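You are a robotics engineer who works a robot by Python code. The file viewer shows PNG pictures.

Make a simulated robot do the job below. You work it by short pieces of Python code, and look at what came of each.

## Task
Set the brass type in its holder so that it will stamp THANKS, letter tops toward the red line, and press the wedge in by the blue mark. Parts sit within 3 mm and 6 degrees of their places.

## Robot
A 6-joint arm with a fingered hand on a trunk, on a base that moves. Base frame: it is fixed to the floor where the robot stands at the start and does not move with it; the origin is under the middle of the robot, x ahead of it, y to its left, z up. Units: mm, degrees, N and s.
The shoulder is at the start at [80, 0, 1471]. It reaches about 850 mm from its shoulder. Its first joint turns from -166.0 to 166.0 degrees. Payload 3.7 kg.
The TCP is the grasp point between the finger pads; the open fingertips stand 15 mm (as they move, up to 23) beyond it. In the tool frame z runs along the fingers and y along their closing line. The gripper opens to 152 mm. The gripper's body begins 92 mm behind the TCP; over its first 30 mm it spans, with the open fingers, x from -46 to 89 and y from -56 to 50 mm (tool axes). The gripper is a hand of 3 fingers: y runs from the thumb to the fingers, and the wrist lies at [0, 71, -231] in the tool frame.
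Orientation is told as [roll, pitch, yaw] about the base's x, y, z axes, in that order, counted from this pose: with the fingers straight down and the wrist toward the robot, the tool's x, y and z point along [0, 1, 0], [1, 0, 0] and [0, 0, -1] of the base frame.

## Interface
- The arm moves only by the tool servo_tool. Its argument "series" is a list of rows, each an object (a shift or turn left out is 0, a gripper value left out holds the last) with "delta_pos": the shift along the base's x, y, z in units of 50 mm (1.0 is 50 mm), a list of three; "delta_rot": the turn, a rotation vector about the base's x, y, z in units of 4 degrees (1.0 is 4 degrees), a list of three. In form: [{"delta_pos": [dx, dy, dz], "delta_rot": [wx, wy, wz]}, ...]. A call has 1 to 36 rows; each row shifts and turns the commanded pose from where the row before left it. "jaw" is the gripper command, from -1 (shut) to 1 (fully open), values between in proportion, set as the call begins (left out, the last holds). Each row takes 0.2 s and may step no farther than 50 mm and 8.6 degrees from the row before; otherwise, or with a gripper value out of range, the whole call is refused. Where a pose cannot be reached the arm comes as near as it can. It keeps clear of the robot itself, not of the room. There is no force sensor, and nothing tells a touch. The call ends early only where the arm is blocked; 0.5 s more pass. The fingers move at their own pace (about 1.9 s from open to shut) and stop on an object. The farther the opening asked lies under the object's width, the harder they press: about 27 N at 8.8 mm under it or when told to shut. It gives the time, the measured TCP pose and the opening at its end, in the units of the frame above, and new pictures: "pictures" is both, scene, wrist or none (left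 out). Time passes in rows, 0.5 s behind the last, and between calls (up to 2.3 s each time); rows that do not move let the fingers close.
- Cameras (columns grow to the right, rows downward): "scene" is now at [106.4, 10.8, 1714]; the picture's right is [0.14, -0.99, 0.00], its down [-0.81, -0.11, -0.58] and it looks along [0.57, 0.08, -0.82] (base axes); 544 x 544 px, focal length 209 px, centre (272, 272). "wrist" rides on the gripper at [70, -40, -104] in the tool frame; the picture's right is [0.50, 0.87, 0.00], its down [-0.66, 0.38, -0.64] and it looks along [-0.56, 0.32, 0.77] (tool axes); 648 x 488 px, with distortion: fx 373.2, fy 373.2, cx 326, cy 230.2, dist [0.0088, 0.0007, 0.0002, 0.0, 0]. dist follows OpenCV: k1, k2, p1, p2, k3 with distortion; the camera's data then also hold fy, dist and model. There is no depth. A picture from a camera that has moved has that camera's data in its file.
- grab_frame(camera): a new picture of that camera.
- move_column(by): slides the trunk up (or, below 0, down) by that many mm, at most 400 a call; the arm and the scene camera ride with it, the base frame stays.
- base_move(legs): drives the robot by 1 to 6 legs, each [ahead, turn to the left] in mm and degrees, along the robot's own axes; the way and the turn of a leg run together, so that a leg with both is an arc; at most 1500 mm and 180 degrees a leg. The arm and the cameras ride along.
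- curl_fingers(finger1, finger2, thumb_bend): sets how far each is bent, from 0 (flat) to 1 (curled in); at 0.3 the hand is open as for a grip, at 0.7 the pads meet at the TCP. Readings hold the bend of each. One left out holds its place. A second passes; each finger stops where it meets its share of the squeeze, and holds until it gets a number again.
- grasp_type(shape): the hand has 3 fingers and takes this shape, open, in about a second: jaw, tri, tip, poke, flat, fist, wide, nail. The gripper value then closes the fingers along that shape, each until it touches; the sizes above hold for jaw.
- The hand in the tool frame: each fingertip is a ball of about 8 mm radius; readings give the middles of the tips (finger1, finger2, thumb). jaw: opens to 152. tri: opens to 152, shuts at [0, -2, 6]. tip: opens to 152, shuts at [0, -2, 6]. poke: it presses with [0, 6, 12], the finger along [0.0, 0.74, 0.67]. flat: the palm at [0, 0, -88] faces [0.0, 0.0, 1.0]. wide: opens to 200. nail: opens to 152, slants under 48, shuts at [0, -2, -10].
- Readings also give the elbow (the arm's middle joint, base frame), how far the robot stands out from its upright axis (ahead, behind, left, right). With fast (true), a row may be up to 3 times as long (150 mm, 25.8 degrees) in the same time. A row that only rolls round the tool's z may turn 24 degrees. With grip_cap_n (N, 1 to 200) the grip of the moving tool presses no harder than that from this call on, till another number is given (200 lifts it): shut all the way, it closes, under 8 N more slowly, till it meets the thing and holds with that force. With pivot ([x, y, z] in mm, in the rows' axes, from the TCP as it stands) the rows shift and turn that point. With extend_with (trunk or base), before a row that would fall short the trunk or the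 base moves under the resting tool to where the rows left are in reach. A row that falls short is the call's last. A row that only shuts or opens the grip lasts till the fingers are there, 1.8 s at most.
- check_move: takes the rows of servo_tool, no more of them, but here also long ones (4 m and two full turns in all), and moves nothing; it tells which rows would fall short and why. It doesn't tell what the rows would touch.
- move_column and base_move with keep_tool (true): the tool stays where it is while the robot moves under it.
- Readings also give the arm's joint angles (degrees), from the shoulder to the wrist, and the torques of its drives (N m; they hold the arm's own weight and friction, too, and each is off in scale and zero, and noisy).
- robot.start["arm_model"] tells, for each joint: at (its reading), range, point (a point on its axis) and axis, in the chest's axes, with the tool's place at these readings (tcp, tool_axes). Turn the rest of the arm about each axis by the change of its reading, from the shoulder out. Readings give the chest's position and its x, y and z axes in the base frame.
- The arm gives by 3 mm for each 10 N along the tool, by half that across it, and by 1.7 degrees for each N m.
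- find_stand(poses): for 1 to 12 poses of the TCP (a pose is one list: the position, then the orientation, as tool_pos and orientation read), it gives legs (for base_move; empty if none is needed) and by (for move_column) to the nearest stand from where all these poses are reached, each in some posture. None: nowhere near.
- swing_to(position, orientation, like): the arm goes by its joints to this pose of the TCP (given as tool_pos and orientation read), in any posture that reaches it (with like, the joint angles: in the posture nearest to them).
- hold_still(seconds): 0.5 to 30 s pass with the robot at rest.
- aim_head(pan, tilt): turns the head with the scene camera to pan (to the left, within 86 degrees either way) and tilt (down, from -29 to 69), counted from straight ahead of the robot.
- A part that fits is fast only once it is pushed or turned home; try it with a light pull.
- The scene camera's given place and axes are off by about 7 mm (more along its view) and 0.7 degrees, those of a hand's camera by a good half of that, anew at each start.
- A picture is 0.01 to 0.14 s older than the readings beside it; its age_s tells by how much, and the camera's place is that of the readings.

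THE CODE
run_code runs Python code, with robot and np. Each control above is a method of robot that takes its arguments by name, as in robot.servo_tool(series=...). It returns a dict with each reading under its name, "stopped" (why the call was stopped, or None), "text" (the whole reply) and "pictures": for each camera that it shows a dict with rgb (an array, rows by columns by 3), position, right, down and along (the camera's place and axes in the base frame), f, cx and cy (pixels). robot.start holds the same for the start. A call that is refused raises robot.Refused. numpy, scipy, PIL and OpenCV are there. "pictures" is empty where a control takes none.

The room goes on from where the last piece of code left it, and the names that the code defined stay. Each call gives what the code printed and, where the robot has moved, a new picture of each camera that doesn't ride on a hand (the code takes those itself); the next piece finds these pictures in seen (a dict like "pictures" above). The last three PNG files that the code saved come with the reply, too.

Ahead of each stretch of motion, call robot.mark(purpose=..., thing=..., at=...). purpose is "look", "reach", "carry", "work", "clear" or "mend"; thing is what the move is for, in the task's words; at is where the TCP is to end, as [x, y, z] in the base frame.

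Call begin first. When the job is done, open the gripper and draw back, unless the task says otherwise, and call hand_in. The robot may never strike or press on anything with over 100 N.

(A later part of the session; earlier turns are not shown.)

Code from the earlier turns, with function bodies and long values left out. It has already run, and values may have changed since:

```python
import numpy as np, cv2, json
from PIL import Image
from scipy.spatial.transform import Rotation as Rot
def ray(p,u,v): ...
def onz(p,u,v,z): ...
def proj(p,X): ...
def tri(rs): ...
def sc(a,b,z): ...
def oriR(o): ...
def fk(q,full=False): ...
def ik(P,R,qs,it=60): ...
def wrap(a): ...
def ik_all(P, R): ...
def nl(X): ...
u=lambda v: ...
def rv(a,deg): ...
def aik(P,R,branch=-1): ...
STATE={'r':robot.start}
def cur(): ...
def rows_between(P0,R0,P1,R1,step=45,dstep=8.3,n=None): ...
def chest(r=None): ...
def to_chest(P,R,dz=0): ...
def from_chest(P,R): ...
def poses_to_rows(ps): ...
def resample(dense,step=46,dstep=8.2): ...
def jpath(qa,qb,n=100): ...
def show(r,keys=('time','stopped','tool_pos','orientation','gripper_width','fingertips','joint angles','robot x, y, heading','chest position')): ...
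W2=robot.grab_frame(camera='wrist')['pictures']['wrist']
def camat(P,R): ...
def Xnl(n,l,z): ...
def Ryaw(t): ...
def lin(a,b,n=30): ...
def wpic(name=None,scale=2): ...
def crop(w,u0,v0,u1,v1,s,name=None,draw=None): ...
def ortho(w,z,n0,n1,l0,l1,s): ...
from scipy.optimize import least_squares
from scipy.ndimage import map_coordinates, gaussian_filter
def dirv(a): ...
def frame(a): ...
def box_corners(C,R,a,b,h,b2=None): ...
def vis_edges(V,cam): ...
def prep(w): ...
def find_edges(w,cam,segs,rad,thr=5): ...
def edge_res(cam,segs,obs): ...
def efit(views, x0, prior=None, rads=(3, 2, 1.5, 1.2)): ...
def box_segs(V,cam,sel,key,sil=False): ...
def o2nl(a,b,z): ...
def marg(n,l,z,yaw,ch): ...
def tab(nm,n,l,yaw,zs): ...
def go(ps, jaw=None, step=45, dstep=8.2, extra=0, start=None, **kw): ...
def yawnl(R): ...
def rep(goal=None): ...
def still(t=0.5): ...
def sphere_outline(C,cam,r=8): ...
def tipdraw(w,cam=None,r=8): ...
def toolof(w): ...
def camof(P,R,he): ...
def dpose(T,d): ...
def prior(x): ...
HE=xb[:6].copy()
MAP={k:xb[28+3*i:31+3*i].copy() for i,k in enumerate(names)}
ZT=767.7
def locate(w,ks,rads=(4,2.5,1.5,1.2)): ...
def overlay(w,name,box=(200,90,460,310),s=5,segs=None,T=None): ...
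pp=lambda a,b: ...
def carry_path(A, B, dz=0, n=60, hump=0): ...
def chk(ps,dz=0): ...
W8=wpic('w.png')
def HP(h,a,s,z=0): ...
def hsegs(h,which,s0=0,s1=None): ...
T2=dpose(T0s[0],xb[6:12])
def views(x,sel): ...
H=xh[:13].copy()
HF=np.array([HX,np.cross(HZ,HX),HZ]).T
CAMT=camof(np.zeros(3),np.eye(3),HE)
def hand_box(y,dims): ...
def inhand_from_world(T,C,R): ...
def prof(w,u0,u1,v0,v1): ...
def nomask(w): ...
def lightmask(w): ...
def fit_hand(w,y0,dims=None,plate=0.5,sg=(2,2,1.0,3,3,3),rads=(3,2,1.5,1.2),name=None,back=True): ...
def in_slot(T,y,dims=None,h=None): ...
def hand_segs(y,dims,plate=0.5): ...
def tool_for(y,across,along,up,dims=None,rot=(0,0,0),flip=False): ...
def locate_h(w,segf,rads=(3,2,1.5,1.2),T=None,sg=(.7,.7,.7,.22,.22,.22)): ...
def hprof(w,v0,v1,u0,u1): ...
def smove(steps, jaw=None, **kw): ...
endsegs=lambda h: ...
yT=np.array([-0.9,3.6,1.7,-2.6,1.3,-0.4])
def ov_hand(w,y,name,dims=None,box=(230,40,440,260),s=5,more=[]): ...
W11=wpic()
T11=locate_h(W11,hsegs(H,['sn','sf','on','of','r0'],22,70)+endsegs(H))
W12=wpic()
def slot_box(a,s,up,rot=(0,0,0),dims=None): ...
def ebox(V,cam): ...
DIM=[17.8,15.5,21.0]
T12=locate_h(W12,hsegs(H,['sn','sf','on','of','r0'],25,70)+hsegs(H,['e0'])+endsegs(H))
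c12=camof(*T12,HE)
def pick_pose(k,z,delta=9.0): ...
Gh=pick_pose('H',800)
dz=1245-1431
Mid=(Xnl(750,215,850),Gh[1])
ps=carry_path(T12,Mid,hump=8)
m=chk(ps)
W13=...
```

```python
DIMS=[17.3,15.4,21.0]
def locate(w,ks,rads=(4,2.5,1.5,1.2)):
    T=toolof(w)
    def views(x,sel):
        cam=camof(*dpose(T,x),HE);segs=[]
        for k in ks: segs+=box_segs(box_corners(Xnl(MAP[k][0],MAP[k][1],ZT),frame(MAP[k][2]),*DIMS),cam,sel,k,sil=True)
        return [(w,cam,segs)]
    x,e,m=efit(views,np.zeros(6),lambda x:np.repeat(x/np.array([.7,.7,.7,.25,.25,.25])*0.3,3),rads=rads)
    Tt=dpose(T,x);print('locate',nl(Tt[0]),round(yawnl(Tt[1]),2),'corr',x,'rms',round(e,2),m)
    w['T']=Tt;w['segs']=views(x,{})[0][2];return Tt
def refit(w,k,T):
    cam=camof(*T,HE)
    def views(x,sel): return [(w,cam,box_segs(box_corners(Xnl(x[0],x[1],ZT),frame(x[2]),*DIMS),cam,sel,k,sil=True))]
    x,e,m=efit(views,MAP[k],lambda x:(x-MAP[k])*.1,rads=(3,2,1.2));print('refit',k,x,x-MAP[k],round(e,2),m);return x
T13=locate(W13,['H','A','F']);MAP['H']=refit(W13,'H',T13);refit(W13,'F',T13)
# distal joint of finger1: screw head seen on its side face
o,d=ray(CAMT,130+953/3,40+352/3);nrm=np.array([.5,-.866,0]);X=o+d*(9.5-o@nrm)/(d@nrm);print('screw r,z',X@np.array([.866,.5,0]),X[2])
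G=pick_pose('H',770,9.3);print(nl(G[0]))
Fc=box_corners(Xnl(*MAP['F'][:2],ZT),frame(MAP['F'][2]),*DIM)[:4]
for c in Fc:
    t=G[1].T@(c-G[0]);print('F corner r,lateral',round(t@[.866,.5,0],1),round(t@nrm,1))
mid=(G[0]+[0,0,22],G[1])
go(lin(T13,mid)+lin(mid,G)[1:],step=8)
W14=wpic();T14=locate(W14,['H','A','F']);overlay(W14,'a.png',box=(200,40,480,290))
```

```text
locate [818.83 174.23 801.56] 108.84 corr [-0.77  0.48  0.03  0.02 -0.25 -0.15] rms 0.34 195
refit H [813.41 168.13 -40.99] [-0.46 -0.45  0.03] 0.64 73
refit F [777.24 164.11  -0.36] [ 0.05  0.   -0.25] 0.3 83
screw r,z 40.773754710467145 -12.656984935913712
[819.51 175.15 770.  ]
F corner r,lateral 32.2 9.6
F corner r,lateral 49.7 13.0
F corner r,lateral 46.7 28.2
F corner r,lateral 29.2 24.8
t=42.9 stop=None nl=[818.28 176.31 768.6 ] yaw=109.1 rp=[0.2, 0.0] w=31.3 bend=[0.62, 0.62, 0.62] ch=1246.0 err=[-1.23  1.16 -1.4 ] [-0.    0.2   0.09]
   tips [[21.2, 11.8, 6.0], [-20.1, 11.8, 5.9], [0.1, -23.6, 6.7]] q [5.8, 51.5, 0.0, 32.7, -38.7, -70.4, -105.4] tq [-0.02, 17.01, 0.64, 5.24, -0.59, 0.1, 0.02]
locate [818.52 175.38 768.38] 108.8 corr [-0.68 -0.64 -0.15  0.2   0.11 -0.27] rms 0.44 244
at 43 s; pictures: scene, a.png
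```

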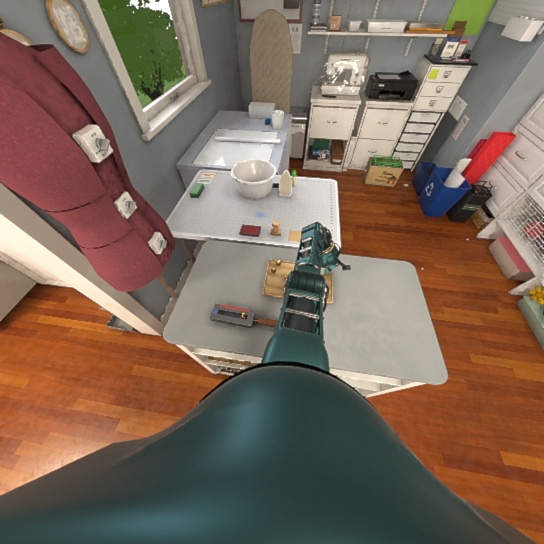

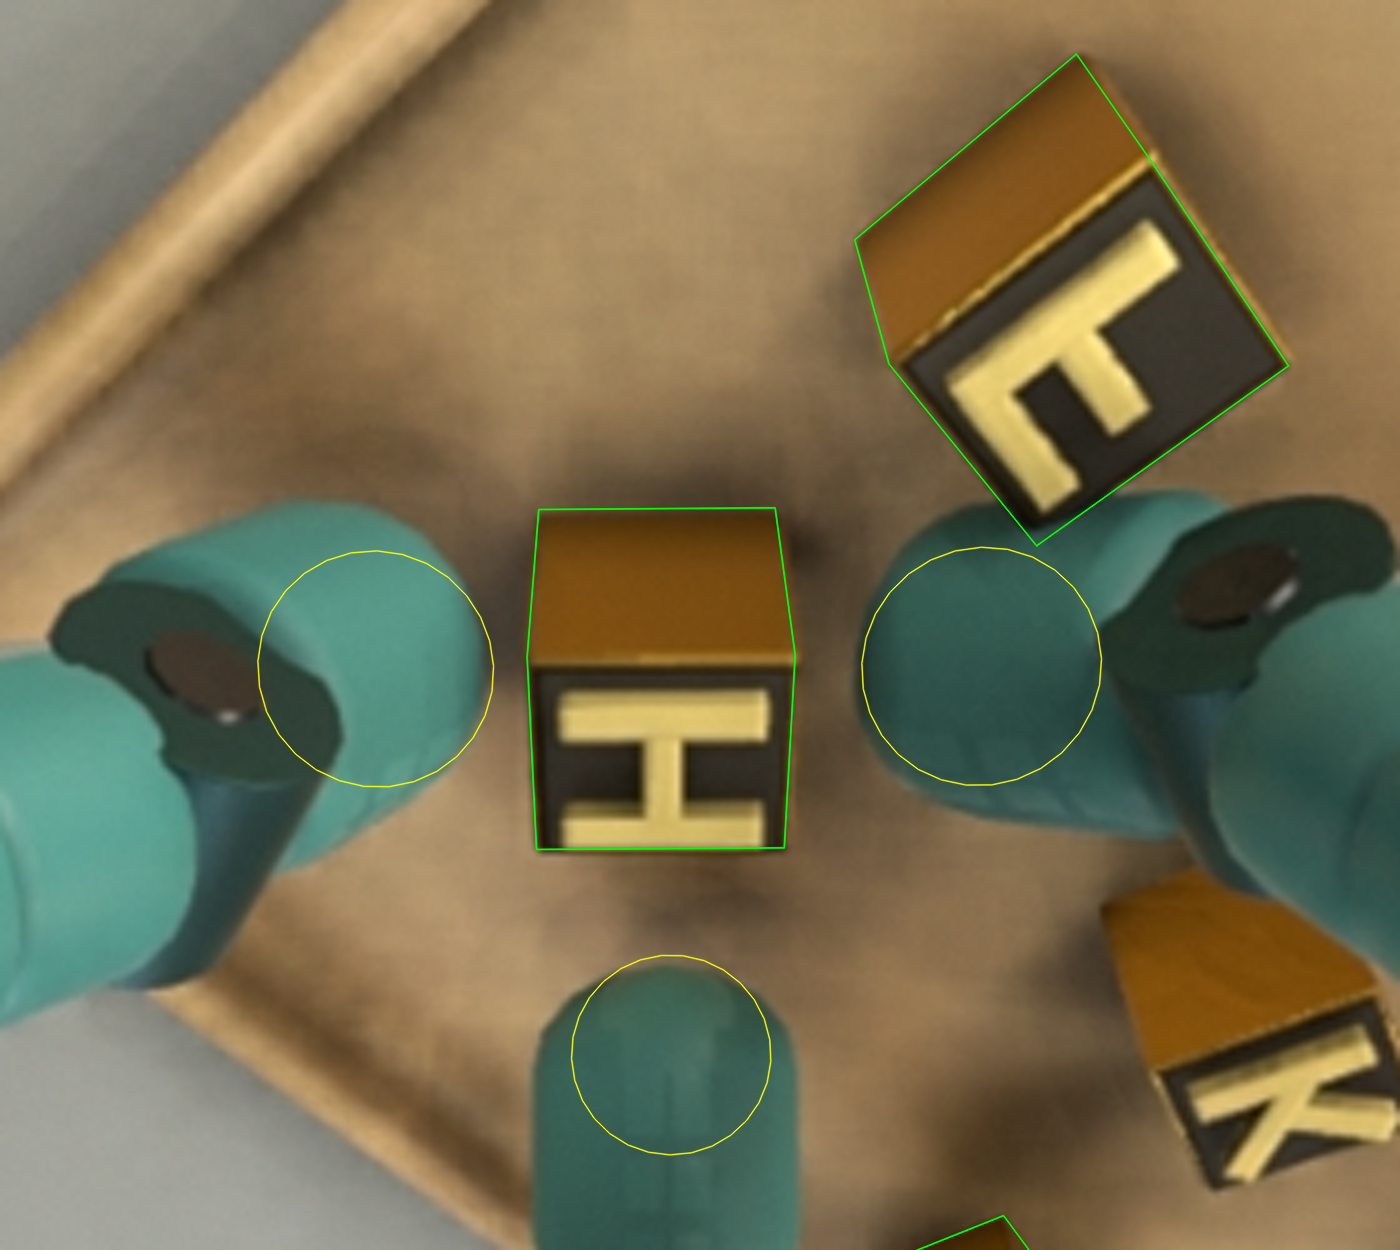

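```python
y14=inhand_from_world(T14,Xnl(*MAP['H'][:2],ZT),frame(MAP['H'][2]+180));print(y14)
r=robot.curl_fingers(finger1=0.72,thumb_bend=0.72);STATE['r']=r;rep();print(r['text'][:300])
W15=wpic();W15['T']=T14;overlay(W15,'a.png',box=(200,40,480,290),segs=W14['segs'])
```

```text
[-0.94  8.81 -0.71 -0.2   0.31  0.21]
t=44.2 stop=None nl=[819.72 174.9  769.8 ] yaw=109.1 rp=[0.1, 0.1] w=14.9 bend=[0.62, 0.62, 0.69] ch=1246.0
   tips [[18.3, 9.9, 9.2], [-20.1, 11.8, 5.9], [0.1, -13.6, 8.3]] q [5.7, 51.5, 0.0, 33.0, -38.7, -70.5, -105.5] tq [-0.12, 15.97, 0.58, 3.86, -0.31, -0.03, -0.01]
time: 44.2
tool_pos: [832.0, -101.5, 769.8]
orientation: [0.1, 0.1, 90.1]
gripper_width: 14.9
shape: fingers
bend: [0.62, 0.62, 0.69]
fingertips: [[18.3, 9.9, 9.2], [-20.1, 11.8, 5.9], [0.1, -13.6, 8.3]]
joint angles: [5.7, 51.5, 0.0, 33.0, -38.7, -70.5, -105.5]
joint torques: [-0.12, 15.97, 0.58, 3
at 44 s; pictures: scene, a.png
```

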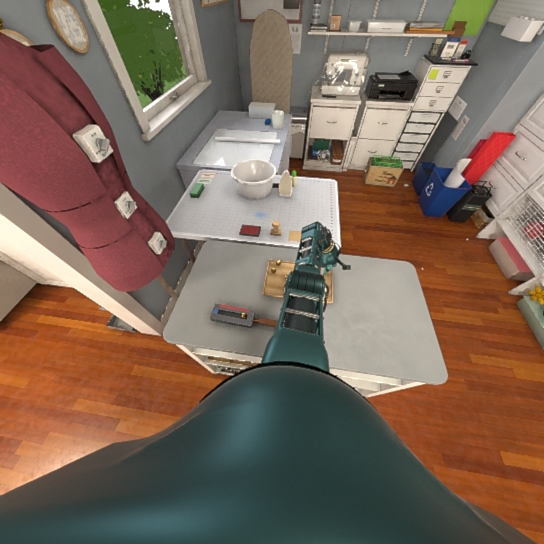

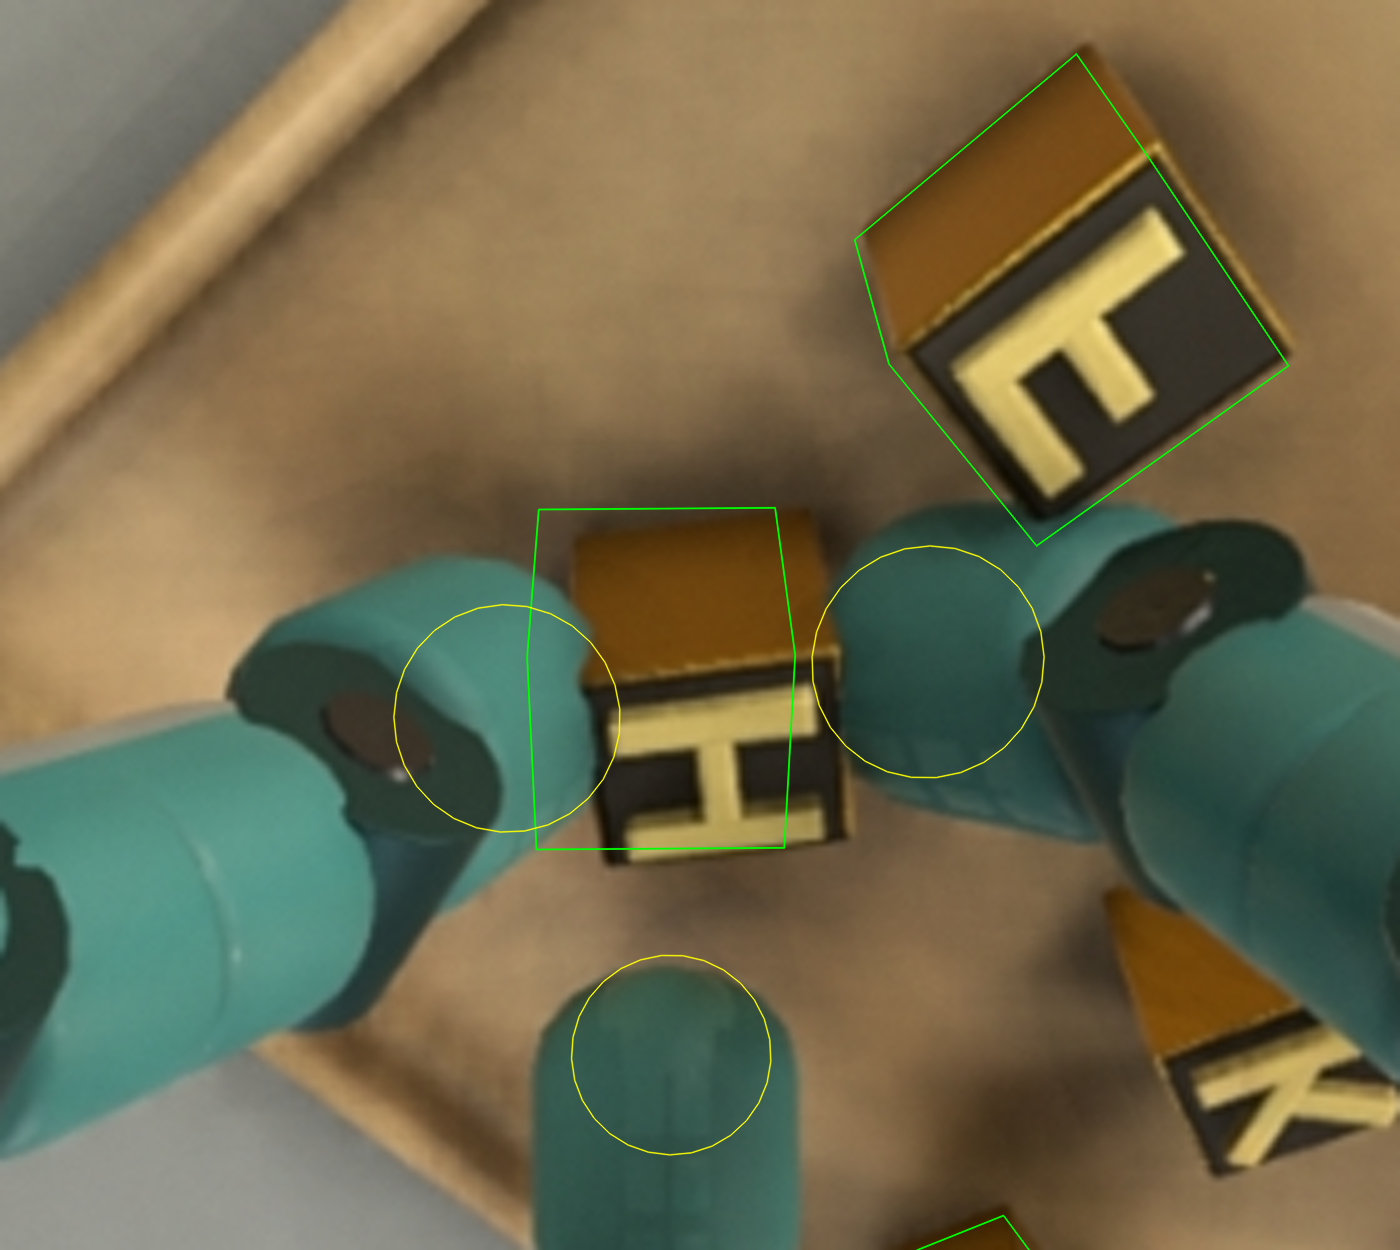

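```python
yH=fit_hand(W15,np.array([2.8,9.3,-2,0,0,7.]),sg=(2,2,.5,2,2,3))
Gh=tool_for(yH*[1,1,1,0,0,1],0,34,22,flip=True);print(nl(Gh[0]),yawnl(Gh[1]))
def smooth_path(pts,Rs,rad=20,n=14):
    # polyline with rounded corners; orientation blended between way points
    out=[]
    for i in range(len(pts)-1): out+=lin((pts[i],Rs[i]),(pts[i+1],Rs[i+1]),max(3,int(np.linalg.norm(pts[i+1]-pts[i])/2)))[(1 if i else 0):]
    P=np.array([o[0] for o in out]);k=int(rad/2)
    Q=P.copy()
    for i in range(len(P)):
        m=min(k,i,len(P)-1-i);Q[i]=P[i-m:i+m+1].mean(0)
    return [(q,o[1]) for q,o in zip(Q,out)]
def ease(dense,vmax=42,v0=8,v1=8,acc=12,dstep=8.0):
    # rows that start and end slowly
    d=np.array([np.linalg.norm(b[0]-a[0]) for a,b in zip(dense[:-1],dense[1:])])
    an=np.array([np.degrees(Rot.from_matrix(b[1]@a[1].T).magnitude()) for a,b in zip(dense[:-1],dense[1:])])
    s=np.r_[0,np.cumsum(d)];sm=(s[1:]+s[:-1])/2
    v=np.minimum(vmax,np.minimum(np.sqrt(v0**2+2*acc*sm),np.sqrt(v1**2+2*acc*(s[-1]-sm))))
    t=np.r_[0,np.cumsum(np.maximum(d/v,an/dstep))];n=max(1,int(np.ceil(t[-1])));out=[dense[0]]
    for k in range(1,n+1):
        tt=t[-1]*k/n;i=int(np.clip(np.searchsorted(t,tt-1e-9),1,len(t)-1));f=(tt-t[i-1])/max(t[i]-t[i-1],1e-9);a,b=dense[i-1],dense[i]
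        out.append((a[0]+f*(b[0]-a[0]),Rot.from_rotvec(f*Rot.from_matrix(b[1]@a[1].T).as_rotvec()).as_matrix()@a[1]))
    return out
def flow(dense,jaw=None,pre=0,**ek):
    rows=[{'delta_pos':[0,0,0]}]*pre+poses_to_rows(ease(dense,**ek));kw={} if jaw is None else {'jaw':jaw/76-1}
    for i in range(0,len(rows),36):
        r=robot.servo_tool(series=rows[i:i+36],**(kw if i==0 else {}));STATE['r']=r
        if r['stopped']:print(r['text']);break
    rep(dense[-1]);return r
A=T14
ps=smooth_path([A[0],A[0]+[0,0,48],Gh[0]+[0,0,10],Gh[0]],[A[1],A[1],Gh[1],Gh[1]],rad=16)
if chk(ps)>2:
    robot.mark(purpose='carry',thing='brass type H',at=tool_for(yH,0,23.5,-7,flip=True)[0].tolist())
    flow(ps,v0=5,acc=6)
    W16=wpic('w.png')
```

```text
in hand top [ 2.46  8.28 -5.1 ] rot [-3.11 -0.49  7.43] foot [  2.71   7.15 -26.06] rms 0.42 49
[582.53 481.2  815.42] 139.63327649309286
margin 3.7 max tilt 0.4 min z 768.4
t=47.8 stop=None nl=[581.88 481.68 813.7 ] yaw=139.9 rp=[-0.3, 0.1] w=14.9 bend=[0.59, 0.62, 0.7] ch=1245.9 err=[-0.65  0.48 -1.72] [ 0.07 -0.31  0.27]
   tips [[22.4, 13.2, 9.8], [-20.1, 11.8, 5.9], [-0.4, -6.8, 5.0]] q [-39.9, 15.3, 0.0, 109.2, -42.5, -110.0, -119.8] tq [0.55, 9.4, 0.57, 4.85, -0.39, 0.31, 0.01]
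at 48 s; pictures: scene, w.png
```

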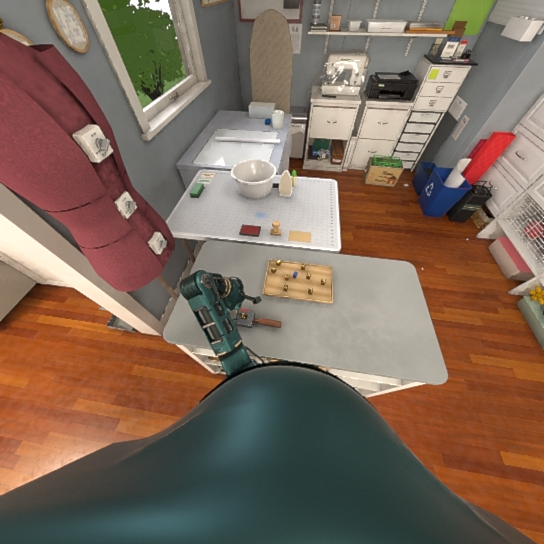

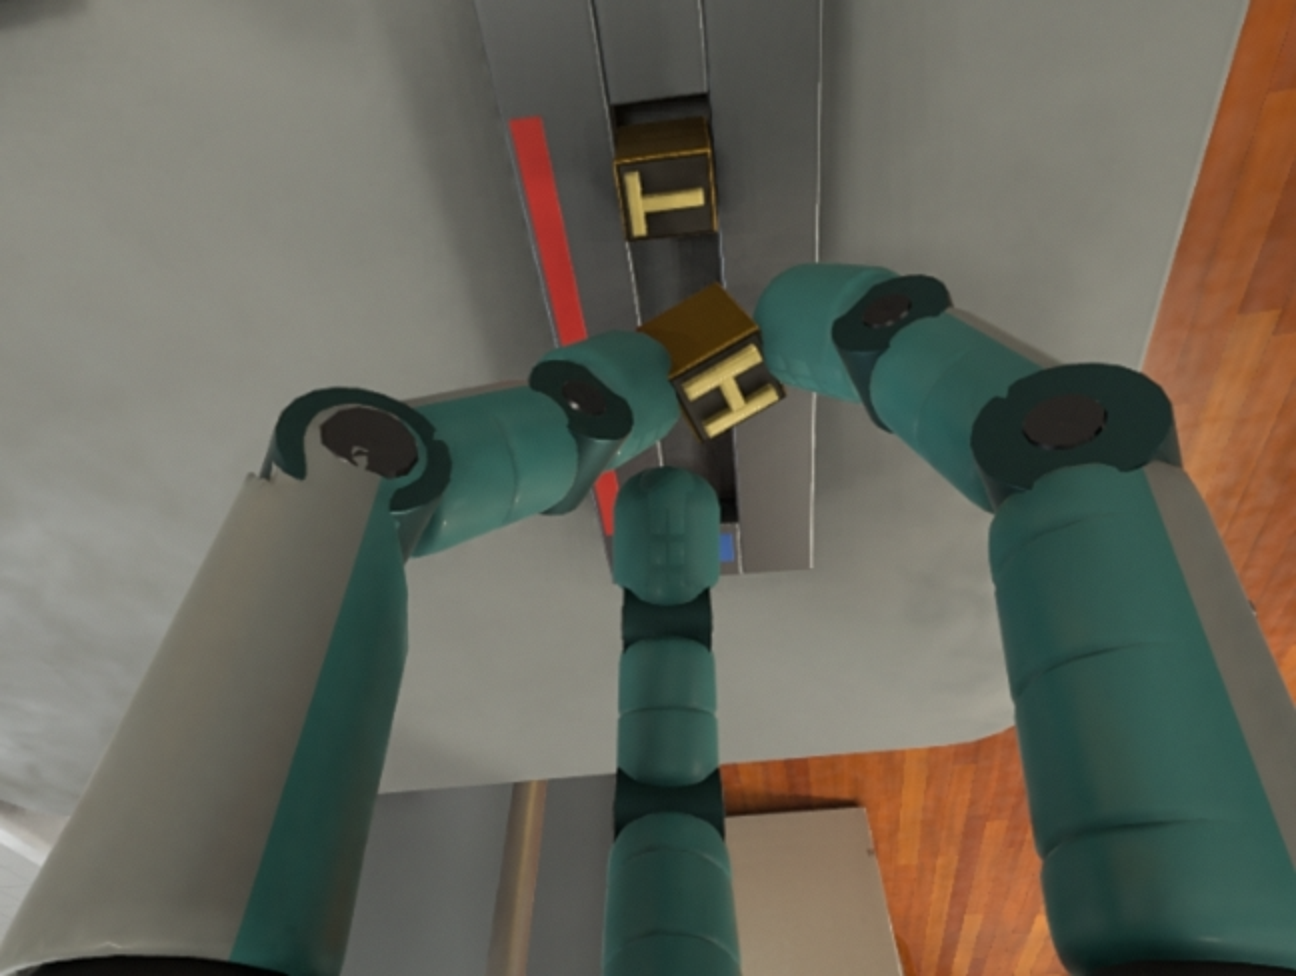

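```python
still()
W17=wpic();crop(W17,290,115,430,245,8,'a.png');crop(W16,290,115,430,245,8,'b.png');
```

```text
t=48.3 stop=None nl=[582.07 481.43 813.9 ] yaw=139.9 rp=[-0.4, 0.0] w=14.9 bend=[0.59, 0.62, 0.7] ch=1245.9
   tips [[22.4, 13.2, 9.8], [-20.1, 11.8, 5.9], [-0.4, -6.8, 5.0]] q [-39.8, 15.3, 0.0, 109.2, -42.4, -110.0, -119.8] tq [0.09, 9.99, 0.64, 4.66, -0.51, 0.23, -0.01]
at 48 s; pictures: scene, a.png, b.png
```

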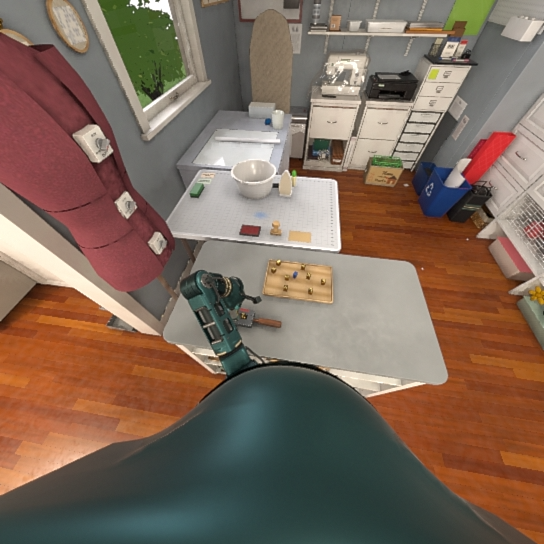

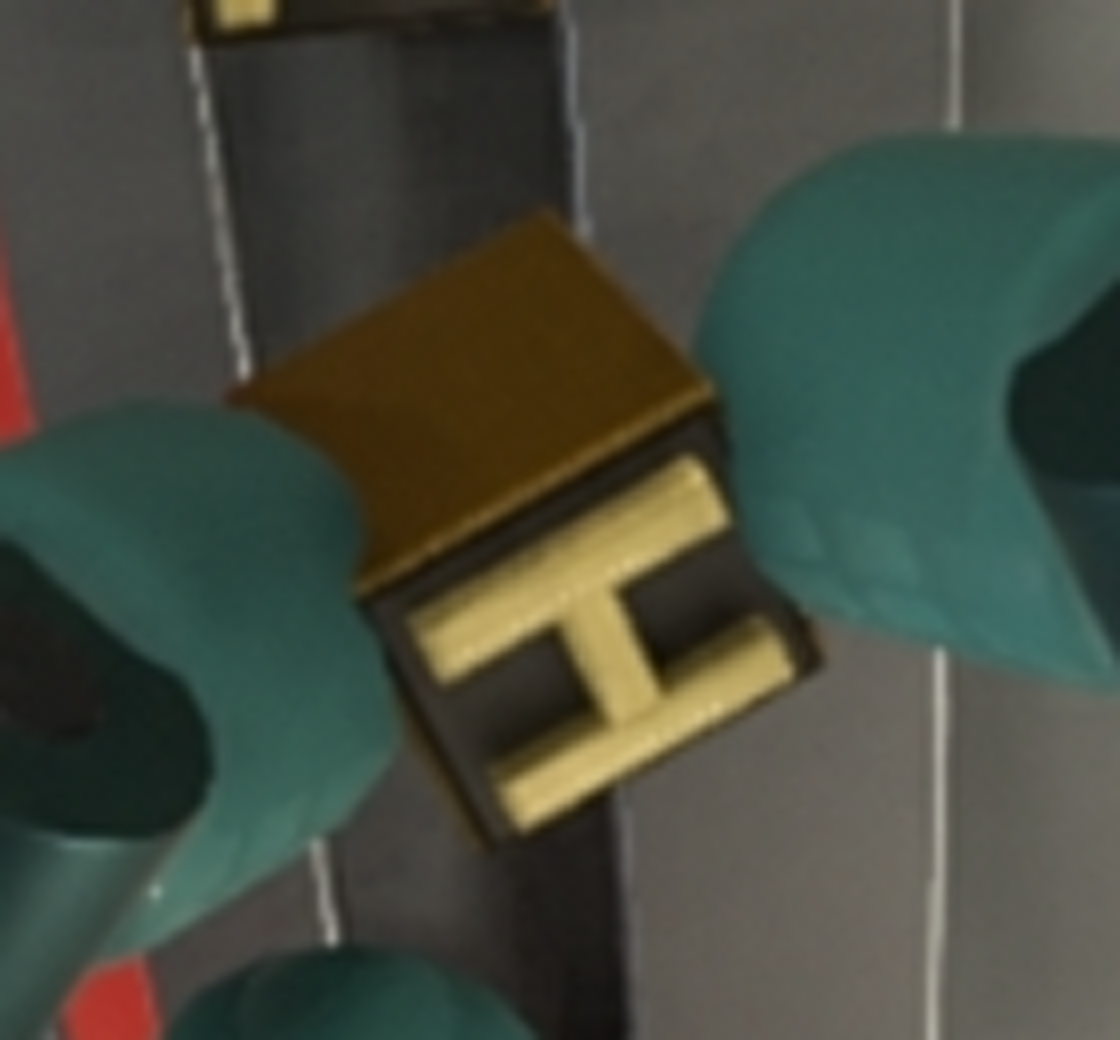

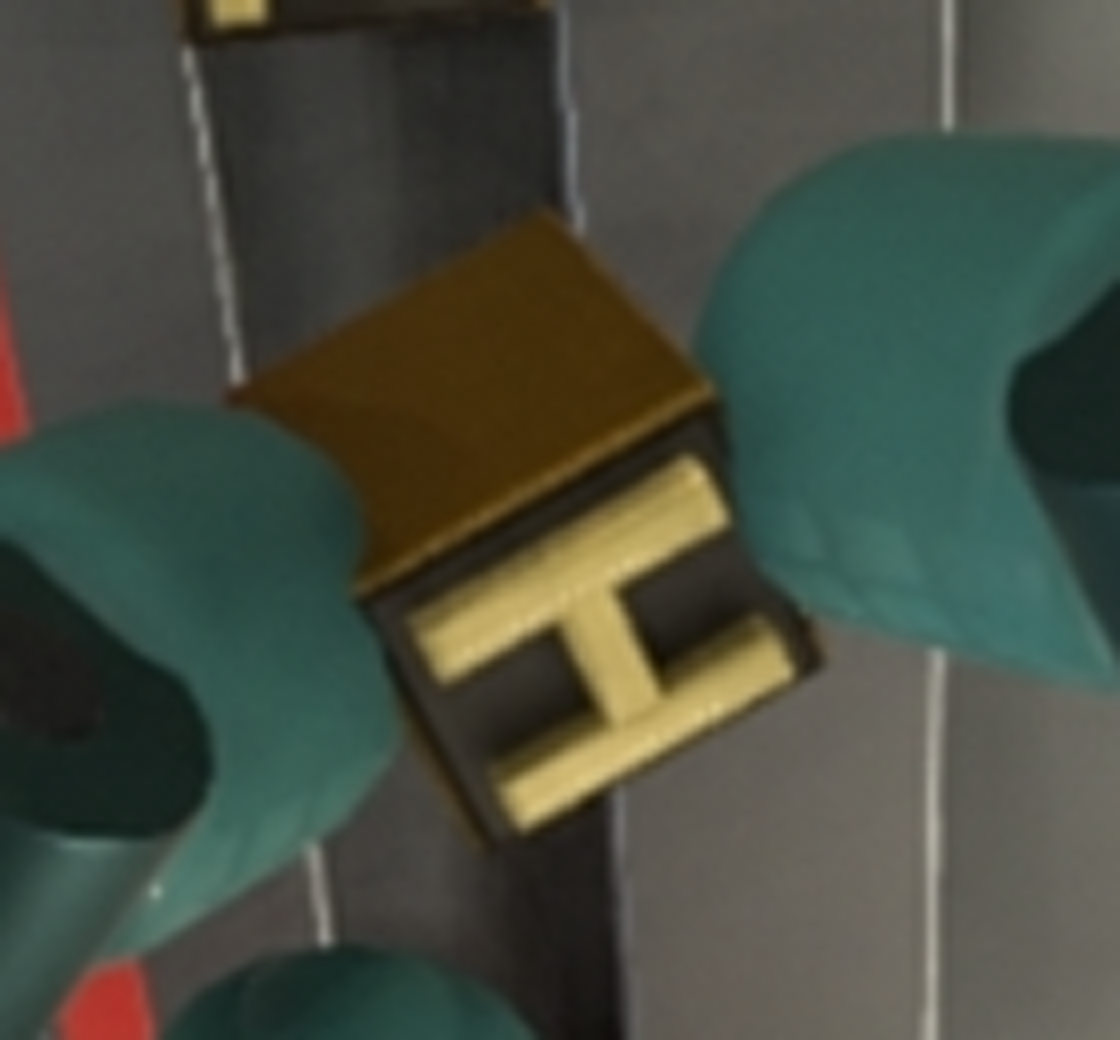

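```python
def pnp(pts,y0,dims,off,s):
    idx=list(pts);uv=(np.array([pts[i] for i in idx])+.5)/s-.5+off
    sol=least_squares(lambda y:(proj(CAMT,hand_box(y,dims)[idx])-uv).ravel(),y0);print('pnp',sol.x,sol.fun);return sol.x
yH=pnp({5:(228,398),4:(547,210),1:(355,586),0:(716,387),3:(826,662),2:(487,853)},np.array([10,8,-3,0,8,30.]),[17.7,15.5,21],(290,115),8)
y2=fit_hand(W17,yH,dims=[17.7,15.5,21],sg=(1,1,1,1.5,1.5,1.5),rads=(1.5,1.2),name='a.png')
for y in (yH,y2):
    Rb=Rot.from_rotvec(y[3:6],degrees=True).as_matrix()
    print('tips in the type frame',[Rb.T@(HF.T@np.array(t)-y[:3]) for t in W17['tips']])
    G=tool_for(y,0,34,4,flip=True);print(nl(G[0]),yawnl(G[1]),np.degrees(np.arccos(-G[1][2,2])),[round(aik(*to_chest(*G,d))[1]) for d in (0,40,80,120)])
segsT=lambda h:hsegs(h,['sn','sf','on','of','r0'],0,40)+hsegs(h,['e0'])
T17=locate_h(W17,hsegs(H,['on','of','r0'],0,45)+hsegs(H,['sn','sf'],-22,0)+hsegs(H,['e0','o1']))
overlay(W17,'b.png',box=(220,0,440,300),s=4,segs=hsegs(H,['sn','sf','on','of','r0','e0','o0','e1','o1'])+ebox(slot_box(0,15,-10),camof(*T17,HE)))
```

```text
pnp [10.58  5.09 -4.96 -2.44 17.03 23.58] [-0.28 -0.21  0.23  0.6  -0.31  0.57  0.38 -0.18  0.17 -0.34 -0.19 -0.46]
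in hand top [10.19  5.52 -4.17] rot [-1.61 15.61 25.46] foot [  4.85   3.71 -24.4 ] rms 0.14 74
tips in the type frame [array([14.94,  2.15, -0.53]), array([-19.83, -21.87,  -6.63]), array([-15.35,   4.81,  -4.84])]
[591.3  473.18 793.63] 122.04140857105955 17.07882021736991 [-5, 1, 8, 16]
tips in the type frame [array([15.35,  1.06, -1.64]), array([-20.35, -21.8 ,  -6.69]), array([-14.93,   4.71,  -5.15])]
[590.9  473.36 793.27] 120.38415531087261 15.566307567098928 [-6, 1, 8, 16]
locate [582.77 480.89 811.98] 139.12 corr [-0.63  0.17 -1.55 -0.07 -0.31 -0.77] rms 0.54 164
at 48 s; pictures: a.png, b.png
```

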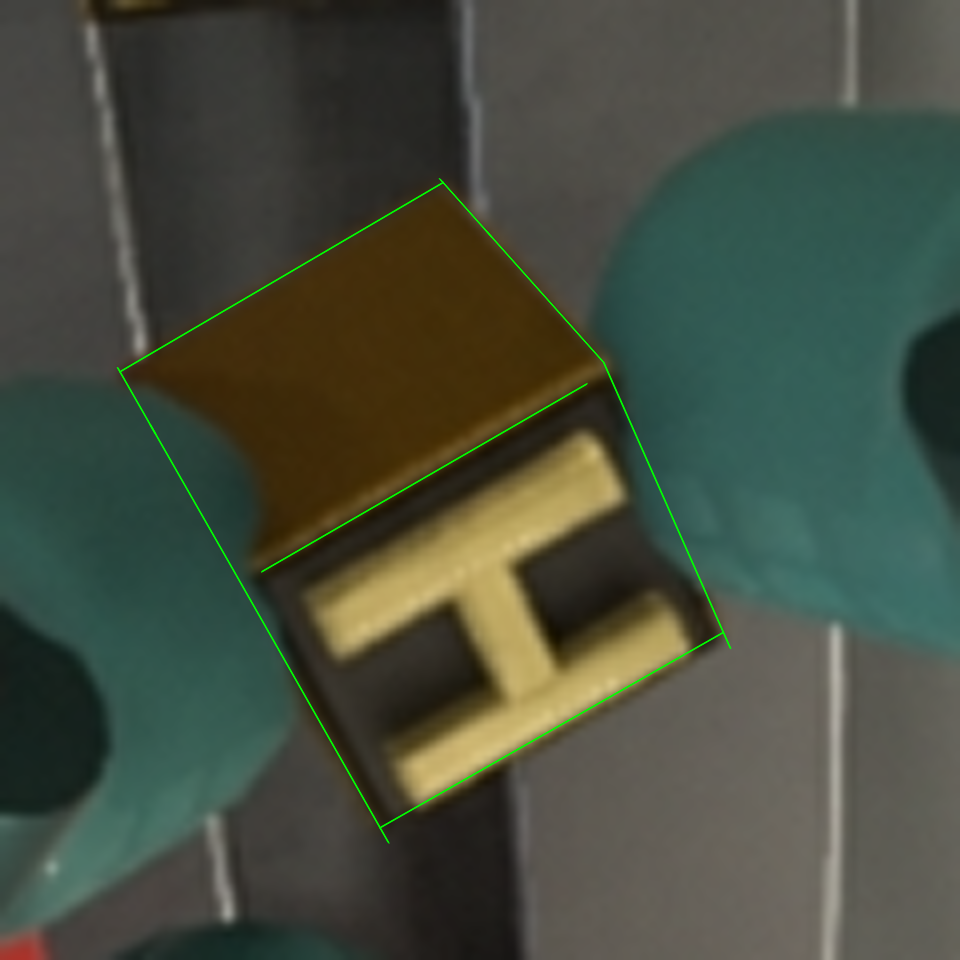

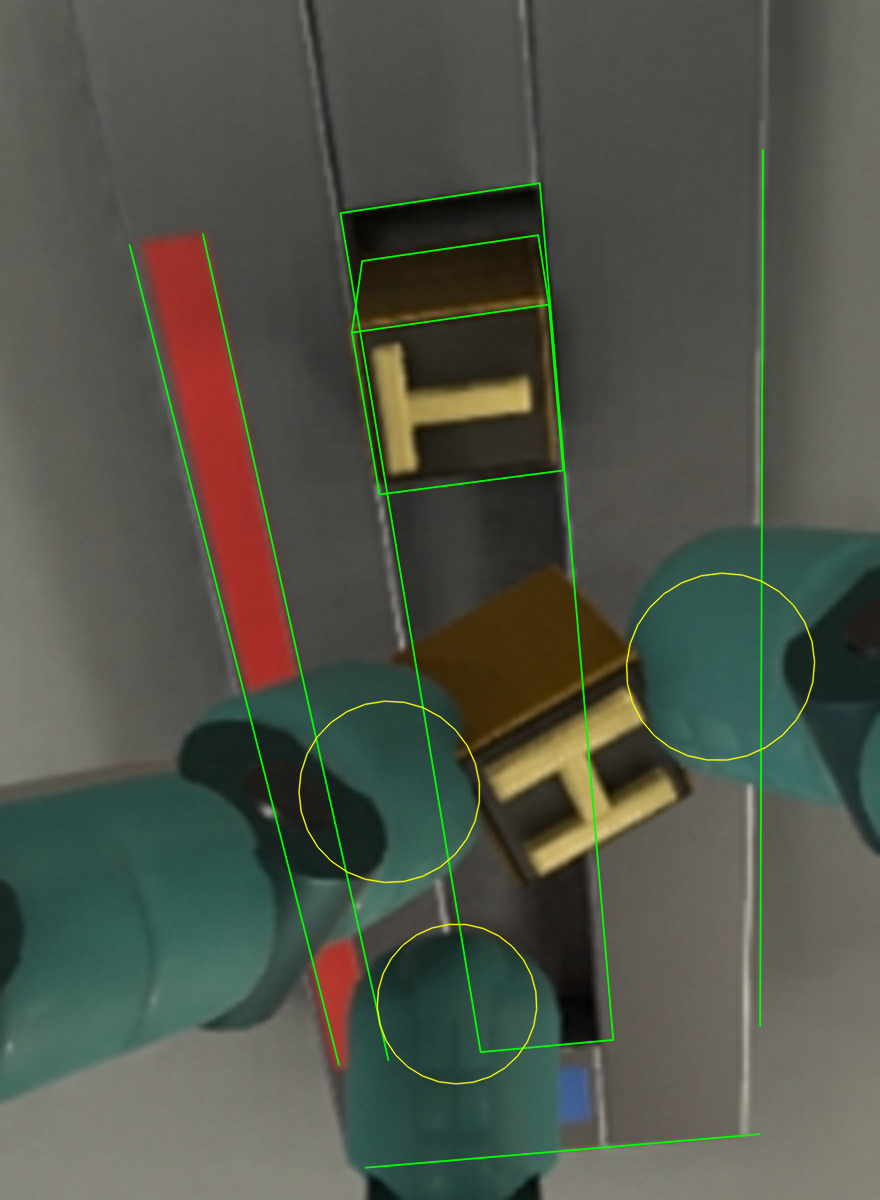

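```python
def hortho(w,T,z=0,s0=-26,s1=138,aw=33,sc=8,grid=True):
    cam=camof(*T,HE)
    aa,ss=np.meshgrid(np.arange(aw,-aw,-1/sc),np.arange(s1,s0,-1/sc),indexing='ij')
    X=HP(H,0,0,z)+aa[...,None]*dirv(H[2])+ss[...,None]*dirv(H[2]+90)
    uv=proj(cam,X.reshape(-1,3)).reshape(aa.shape+(2,)).astype(np.float32)
    im=cv2.remap(w['rgb'],uv[...,0],uv[...,1],cv2.INTER_CUBIC)
    im=(255*(im/255.)**0.7).astype(np.uint8)
    if grid:
        for a in(-29.4,-9.4,0,9.4,29.4):
            for x in range(0,im.shape[1],40): im[int(round((aw-a)*sc)),x:x+8]=(0,255,0)
        for s in (0,111):
            if s0<s<s1:
                for y in range(0,im.shape[0],40): im[y:y+8,int(round((s1-s)*sc))]=(0,255,0)
    return im
Image.fromarray(np.vstack([hortho(W17,toolof(W17)),hortho(W12,toolof(W12))])).save('a.png')
Image.fromarray(np.vstack([hortho(W2,T2),hortho(W8,toolof(W8))])).save('b.png')
```

```text
at 48 s; pictures: a.png, b.png
```

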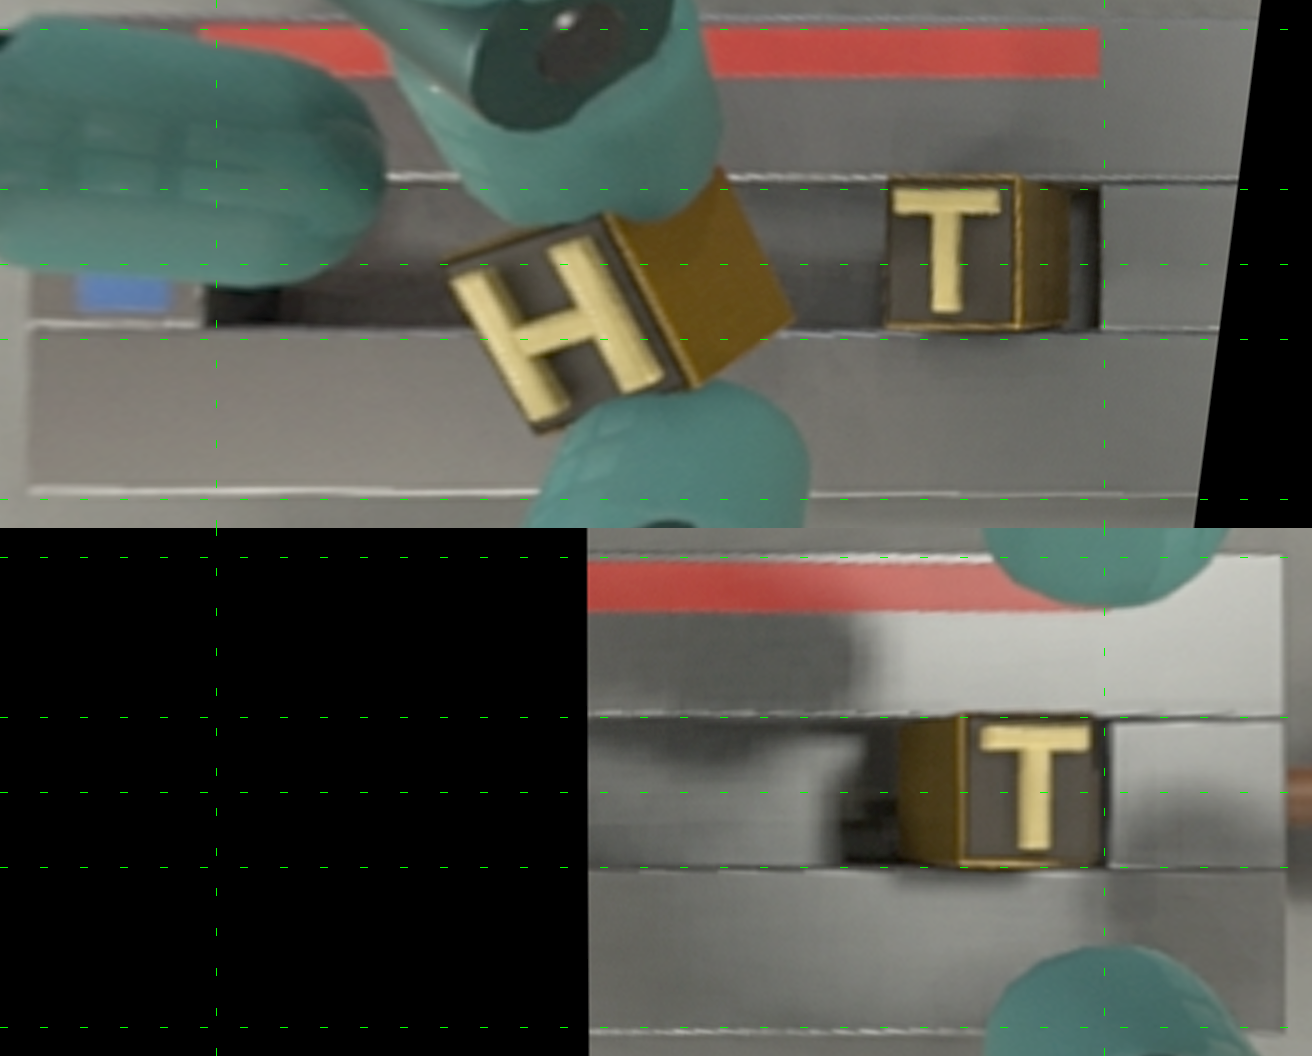

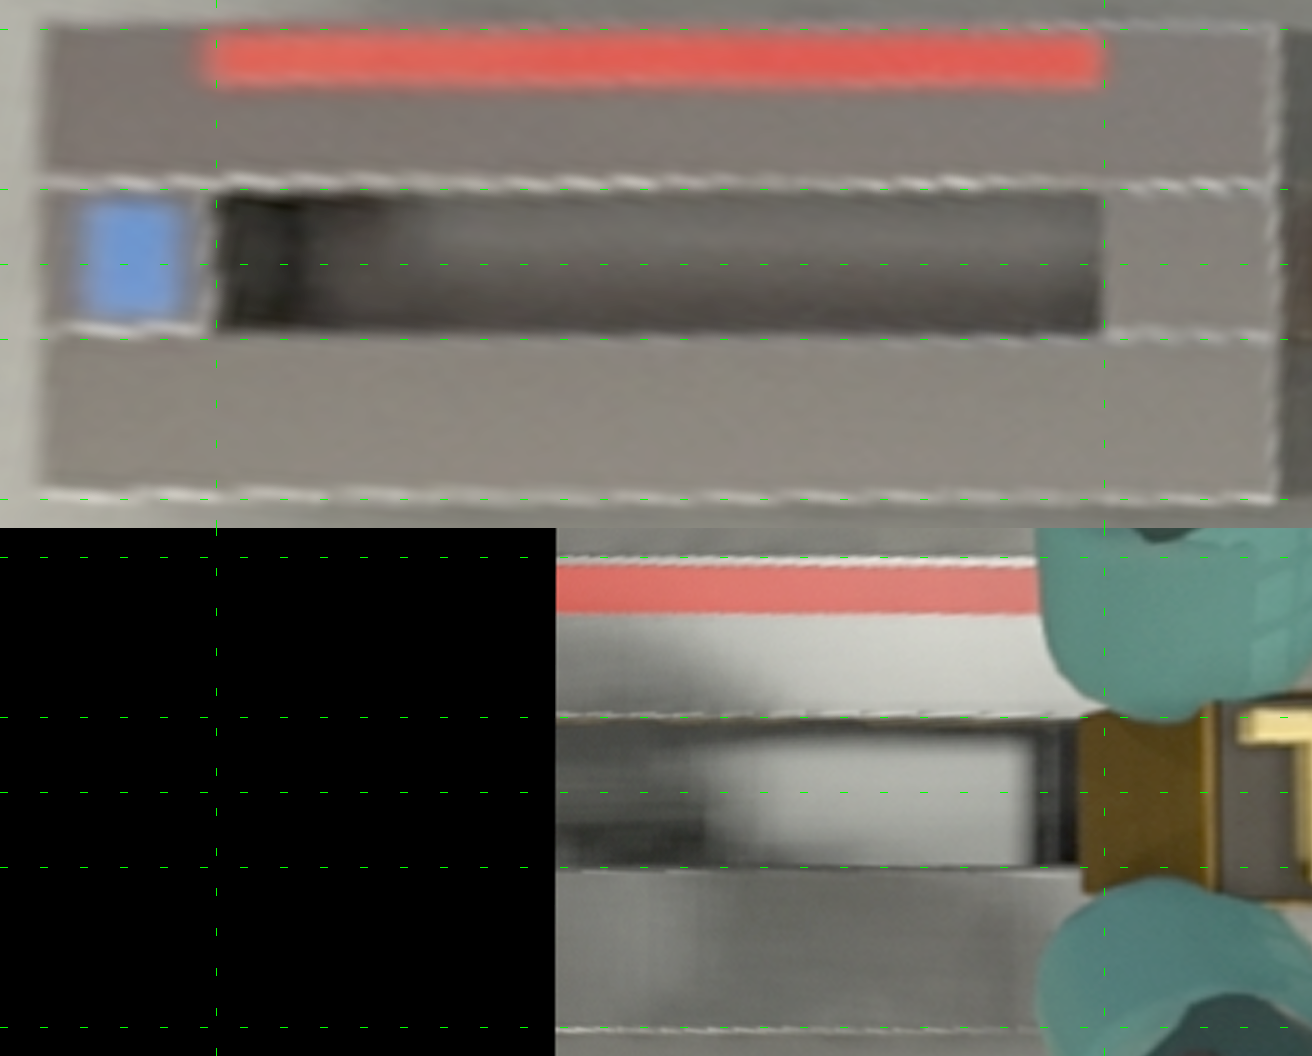

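```python
_fe=find_edges
def find_edges(w,cam,segs,rad,thr=5):
    if w.get('mode')!='ridge':return _fe(w,cam,segs,rad,w.get('thr',thr))
    obs=[];g=w['F'][1]
    for k,(A,B) in enumerate(segs):
        a,b=proj(cam,[A,B]);ln=np.linalg.norm(b-a)
        for t in np.linspace(0.04,0.96,int(np.clip(ln/4,3,40))):
            c=proj(cam,A+t*(B-A))[0];d=u(proj(cam,A+(t+.01)*(B-A))[0]-c);nr=np.array([-d[1],d[0]])
            if not(8<c[0]<639 and 8<c[1]<479) or w['teal'][int(c[1]),int(c[0])]:continue
            s=np.arange(-rad-2,rad+2.01,0.25)
            pr=sum(map_coordinates(g,[c[1]+s*nr[1]+o*d[1],c[0]+s*nr[0]+o*d[0]],order=1) for o in(-2,-1,0,1,2))/5
            gr=pr[8:-8]-np.maximum(pr[16:],pr[:-16])*.5-np.minimum(pr[16:],pr[:-16])*.5;ok=pr[8:-8]-np.maximum(pr[16:],pr[:-16]);sg=s[8:-8];i=np.argmax(gr)
            if i in(0,len(gr)-1) or ok[i]<5:continue
            den=gr[i-1]-2*gr[i]+gr[i+1];obs.append((k,t,c+(sg[i]+(0.125*(gr[i-1]-gr[i+1])/den if den<0 else 0))*nr,nr))
    return obs
def feats(w):
    prep(w)
    if 'red' not in w:
        g=w['rgb'].astype(float);rd=gaussian_filter(g[...,0]-g[...,1],0.5)
        brass=((g[...,1]-g[...,2])>14).astype(np.uint8)&((g[...,0]-g[...,1])<45).astype(np.uint8)
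        m=w['teal']|cv2.dilate(cv2.morphologyEx(brass,cv2.MORPH_OPEN,np.ones((3,3))),np.ones((5,5)))
        w['red']={'rgb':w['rgb'],'F':np.stack([rd,rd*0,rd*0]),'teal':m,'thr':12}
        w['rid']={'rgb':w['rgb'],'F':w['F'],'teal':m,'mode':'ridge'}
    return w['red'],w['rid']
def hviews(w,cam,h,g,smin=-22,smax=134):
    # g=[red0,red1,red s0,red s1,ridge of slot,ridge of outside]
    red,rid=feats(w);lo=max(g[2],smin);hi=min(g[3],smax);ch=np.linspace(lo,hi,4)
    S=[(HP(h,a,s0,.2),HP(h,a,s1,.2)) for a in g[:2] for s0,s1 in zip(ch[:-1],ch[1:])]+[(HP(h,g[0],s,.2),HP(h,g[1],s,.2)) for s in g[2:4] for _ in range(3)]
    Rg_=[(HP(h,a,smin,-.15),HP(h,a,smax,-.15)) for a in(-g[5],-g[4],g[4])]
    return [(red,cam,S),(rid,cam,Rg_)]
WS=[(W2,T2,-22,134),(W8,toolof(W8),-22,70),(W12,toolof(W12),-22,60),(W17,toolof(W17),-15,134)]
def views(x,sel):
    h=H.copy();h[:4]=x[:4];out=[]
    for i,(w,T,a,b) in enumerate(WS): out+=hviews(w,camof(*dpose(T,x[10+6*i:16+6*i]),HE),h,np.r_[x[4:6],0,x[7:10]],a,b)
    return out
sg4=np.tile([.6,.6,.6,.2,.2,.2],4)
x,e,m=efit(views,np.r_[H[:4],22.4,28.5,0,112.3,9.6,29.3,np.zeros(24)],lambda x:np.r_[np.repeat(x[10:]/sg4*.3,3),x[6]],rads=(4.5,2.5,1.5,1.2));print(x[:10],'\n',x[10:].reshape(4,6),e,m)
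H[:4]=x[:4];H[4]=18.8;H[5]=112;H[7]=29.5;H[8]=H[9]=22;H[10:12]=x[4:6];GH=np.r_[x[4:6],0,x[7:10]]
def locate_h(w,smin=-15,smax=134,rads=(5,2.5,1.5,1.2),sg=(.6,.6,.6,.2,.2,.2)):
    T=toolof(w)
    x,e,m=efit(lambda x,sel:hviews(w,camof(*dpose(T,x),HE),H,GH,smin,smax),np.zeros(6),lambda x:np.repeat(x/np.array(sg)*0.3,3),rads=rads)
    Tt=dpose(T,x);print('locate',nl(Tt[0]),round(yawnl(Tt[1]),2),'corr',x,'rms',round(e,2),m);w['T']=Tt;return Tt
T17=locate_h(W17)
yH=(yH+y2)/2;print(in_slot(T17,yH))
overlay(W17,'b.png',box=(220,0,440,300),s=4,segs=hsegs(H,['sn','sf','on','of','r0','r1','e0','o0','e1','o1'])+ebox(slot_box(0,15,-10),camof(*T17,HE)))
```

```text
[576.92 439.43  -3.11 769.4   22.19  28.19   0.   111.55   9.82  29.25] 
 [[-0.01  0.24  0.27  0.16 -0.03 -0.03]
 [ 0.34 -0.13  0.28 -0.02 -0.04  0.02]
 [ 0.27 -0.1  -0.93 -0.09  0.01 -0.02]
 [-0.79  0.01  0.09  0.06  0.03  0.02]] 0.16695662510475315 594
locate [582.67 480.68 813.63] 139.92 corr [-0.79  0.    0.09  0.06  0.03  0.02] rms 0.17 157
(array([-1.6 , 38.91, 19.47]), array([  1.31, -16.6 ,  17.55]))
at 48 s; pictures: b.png
```

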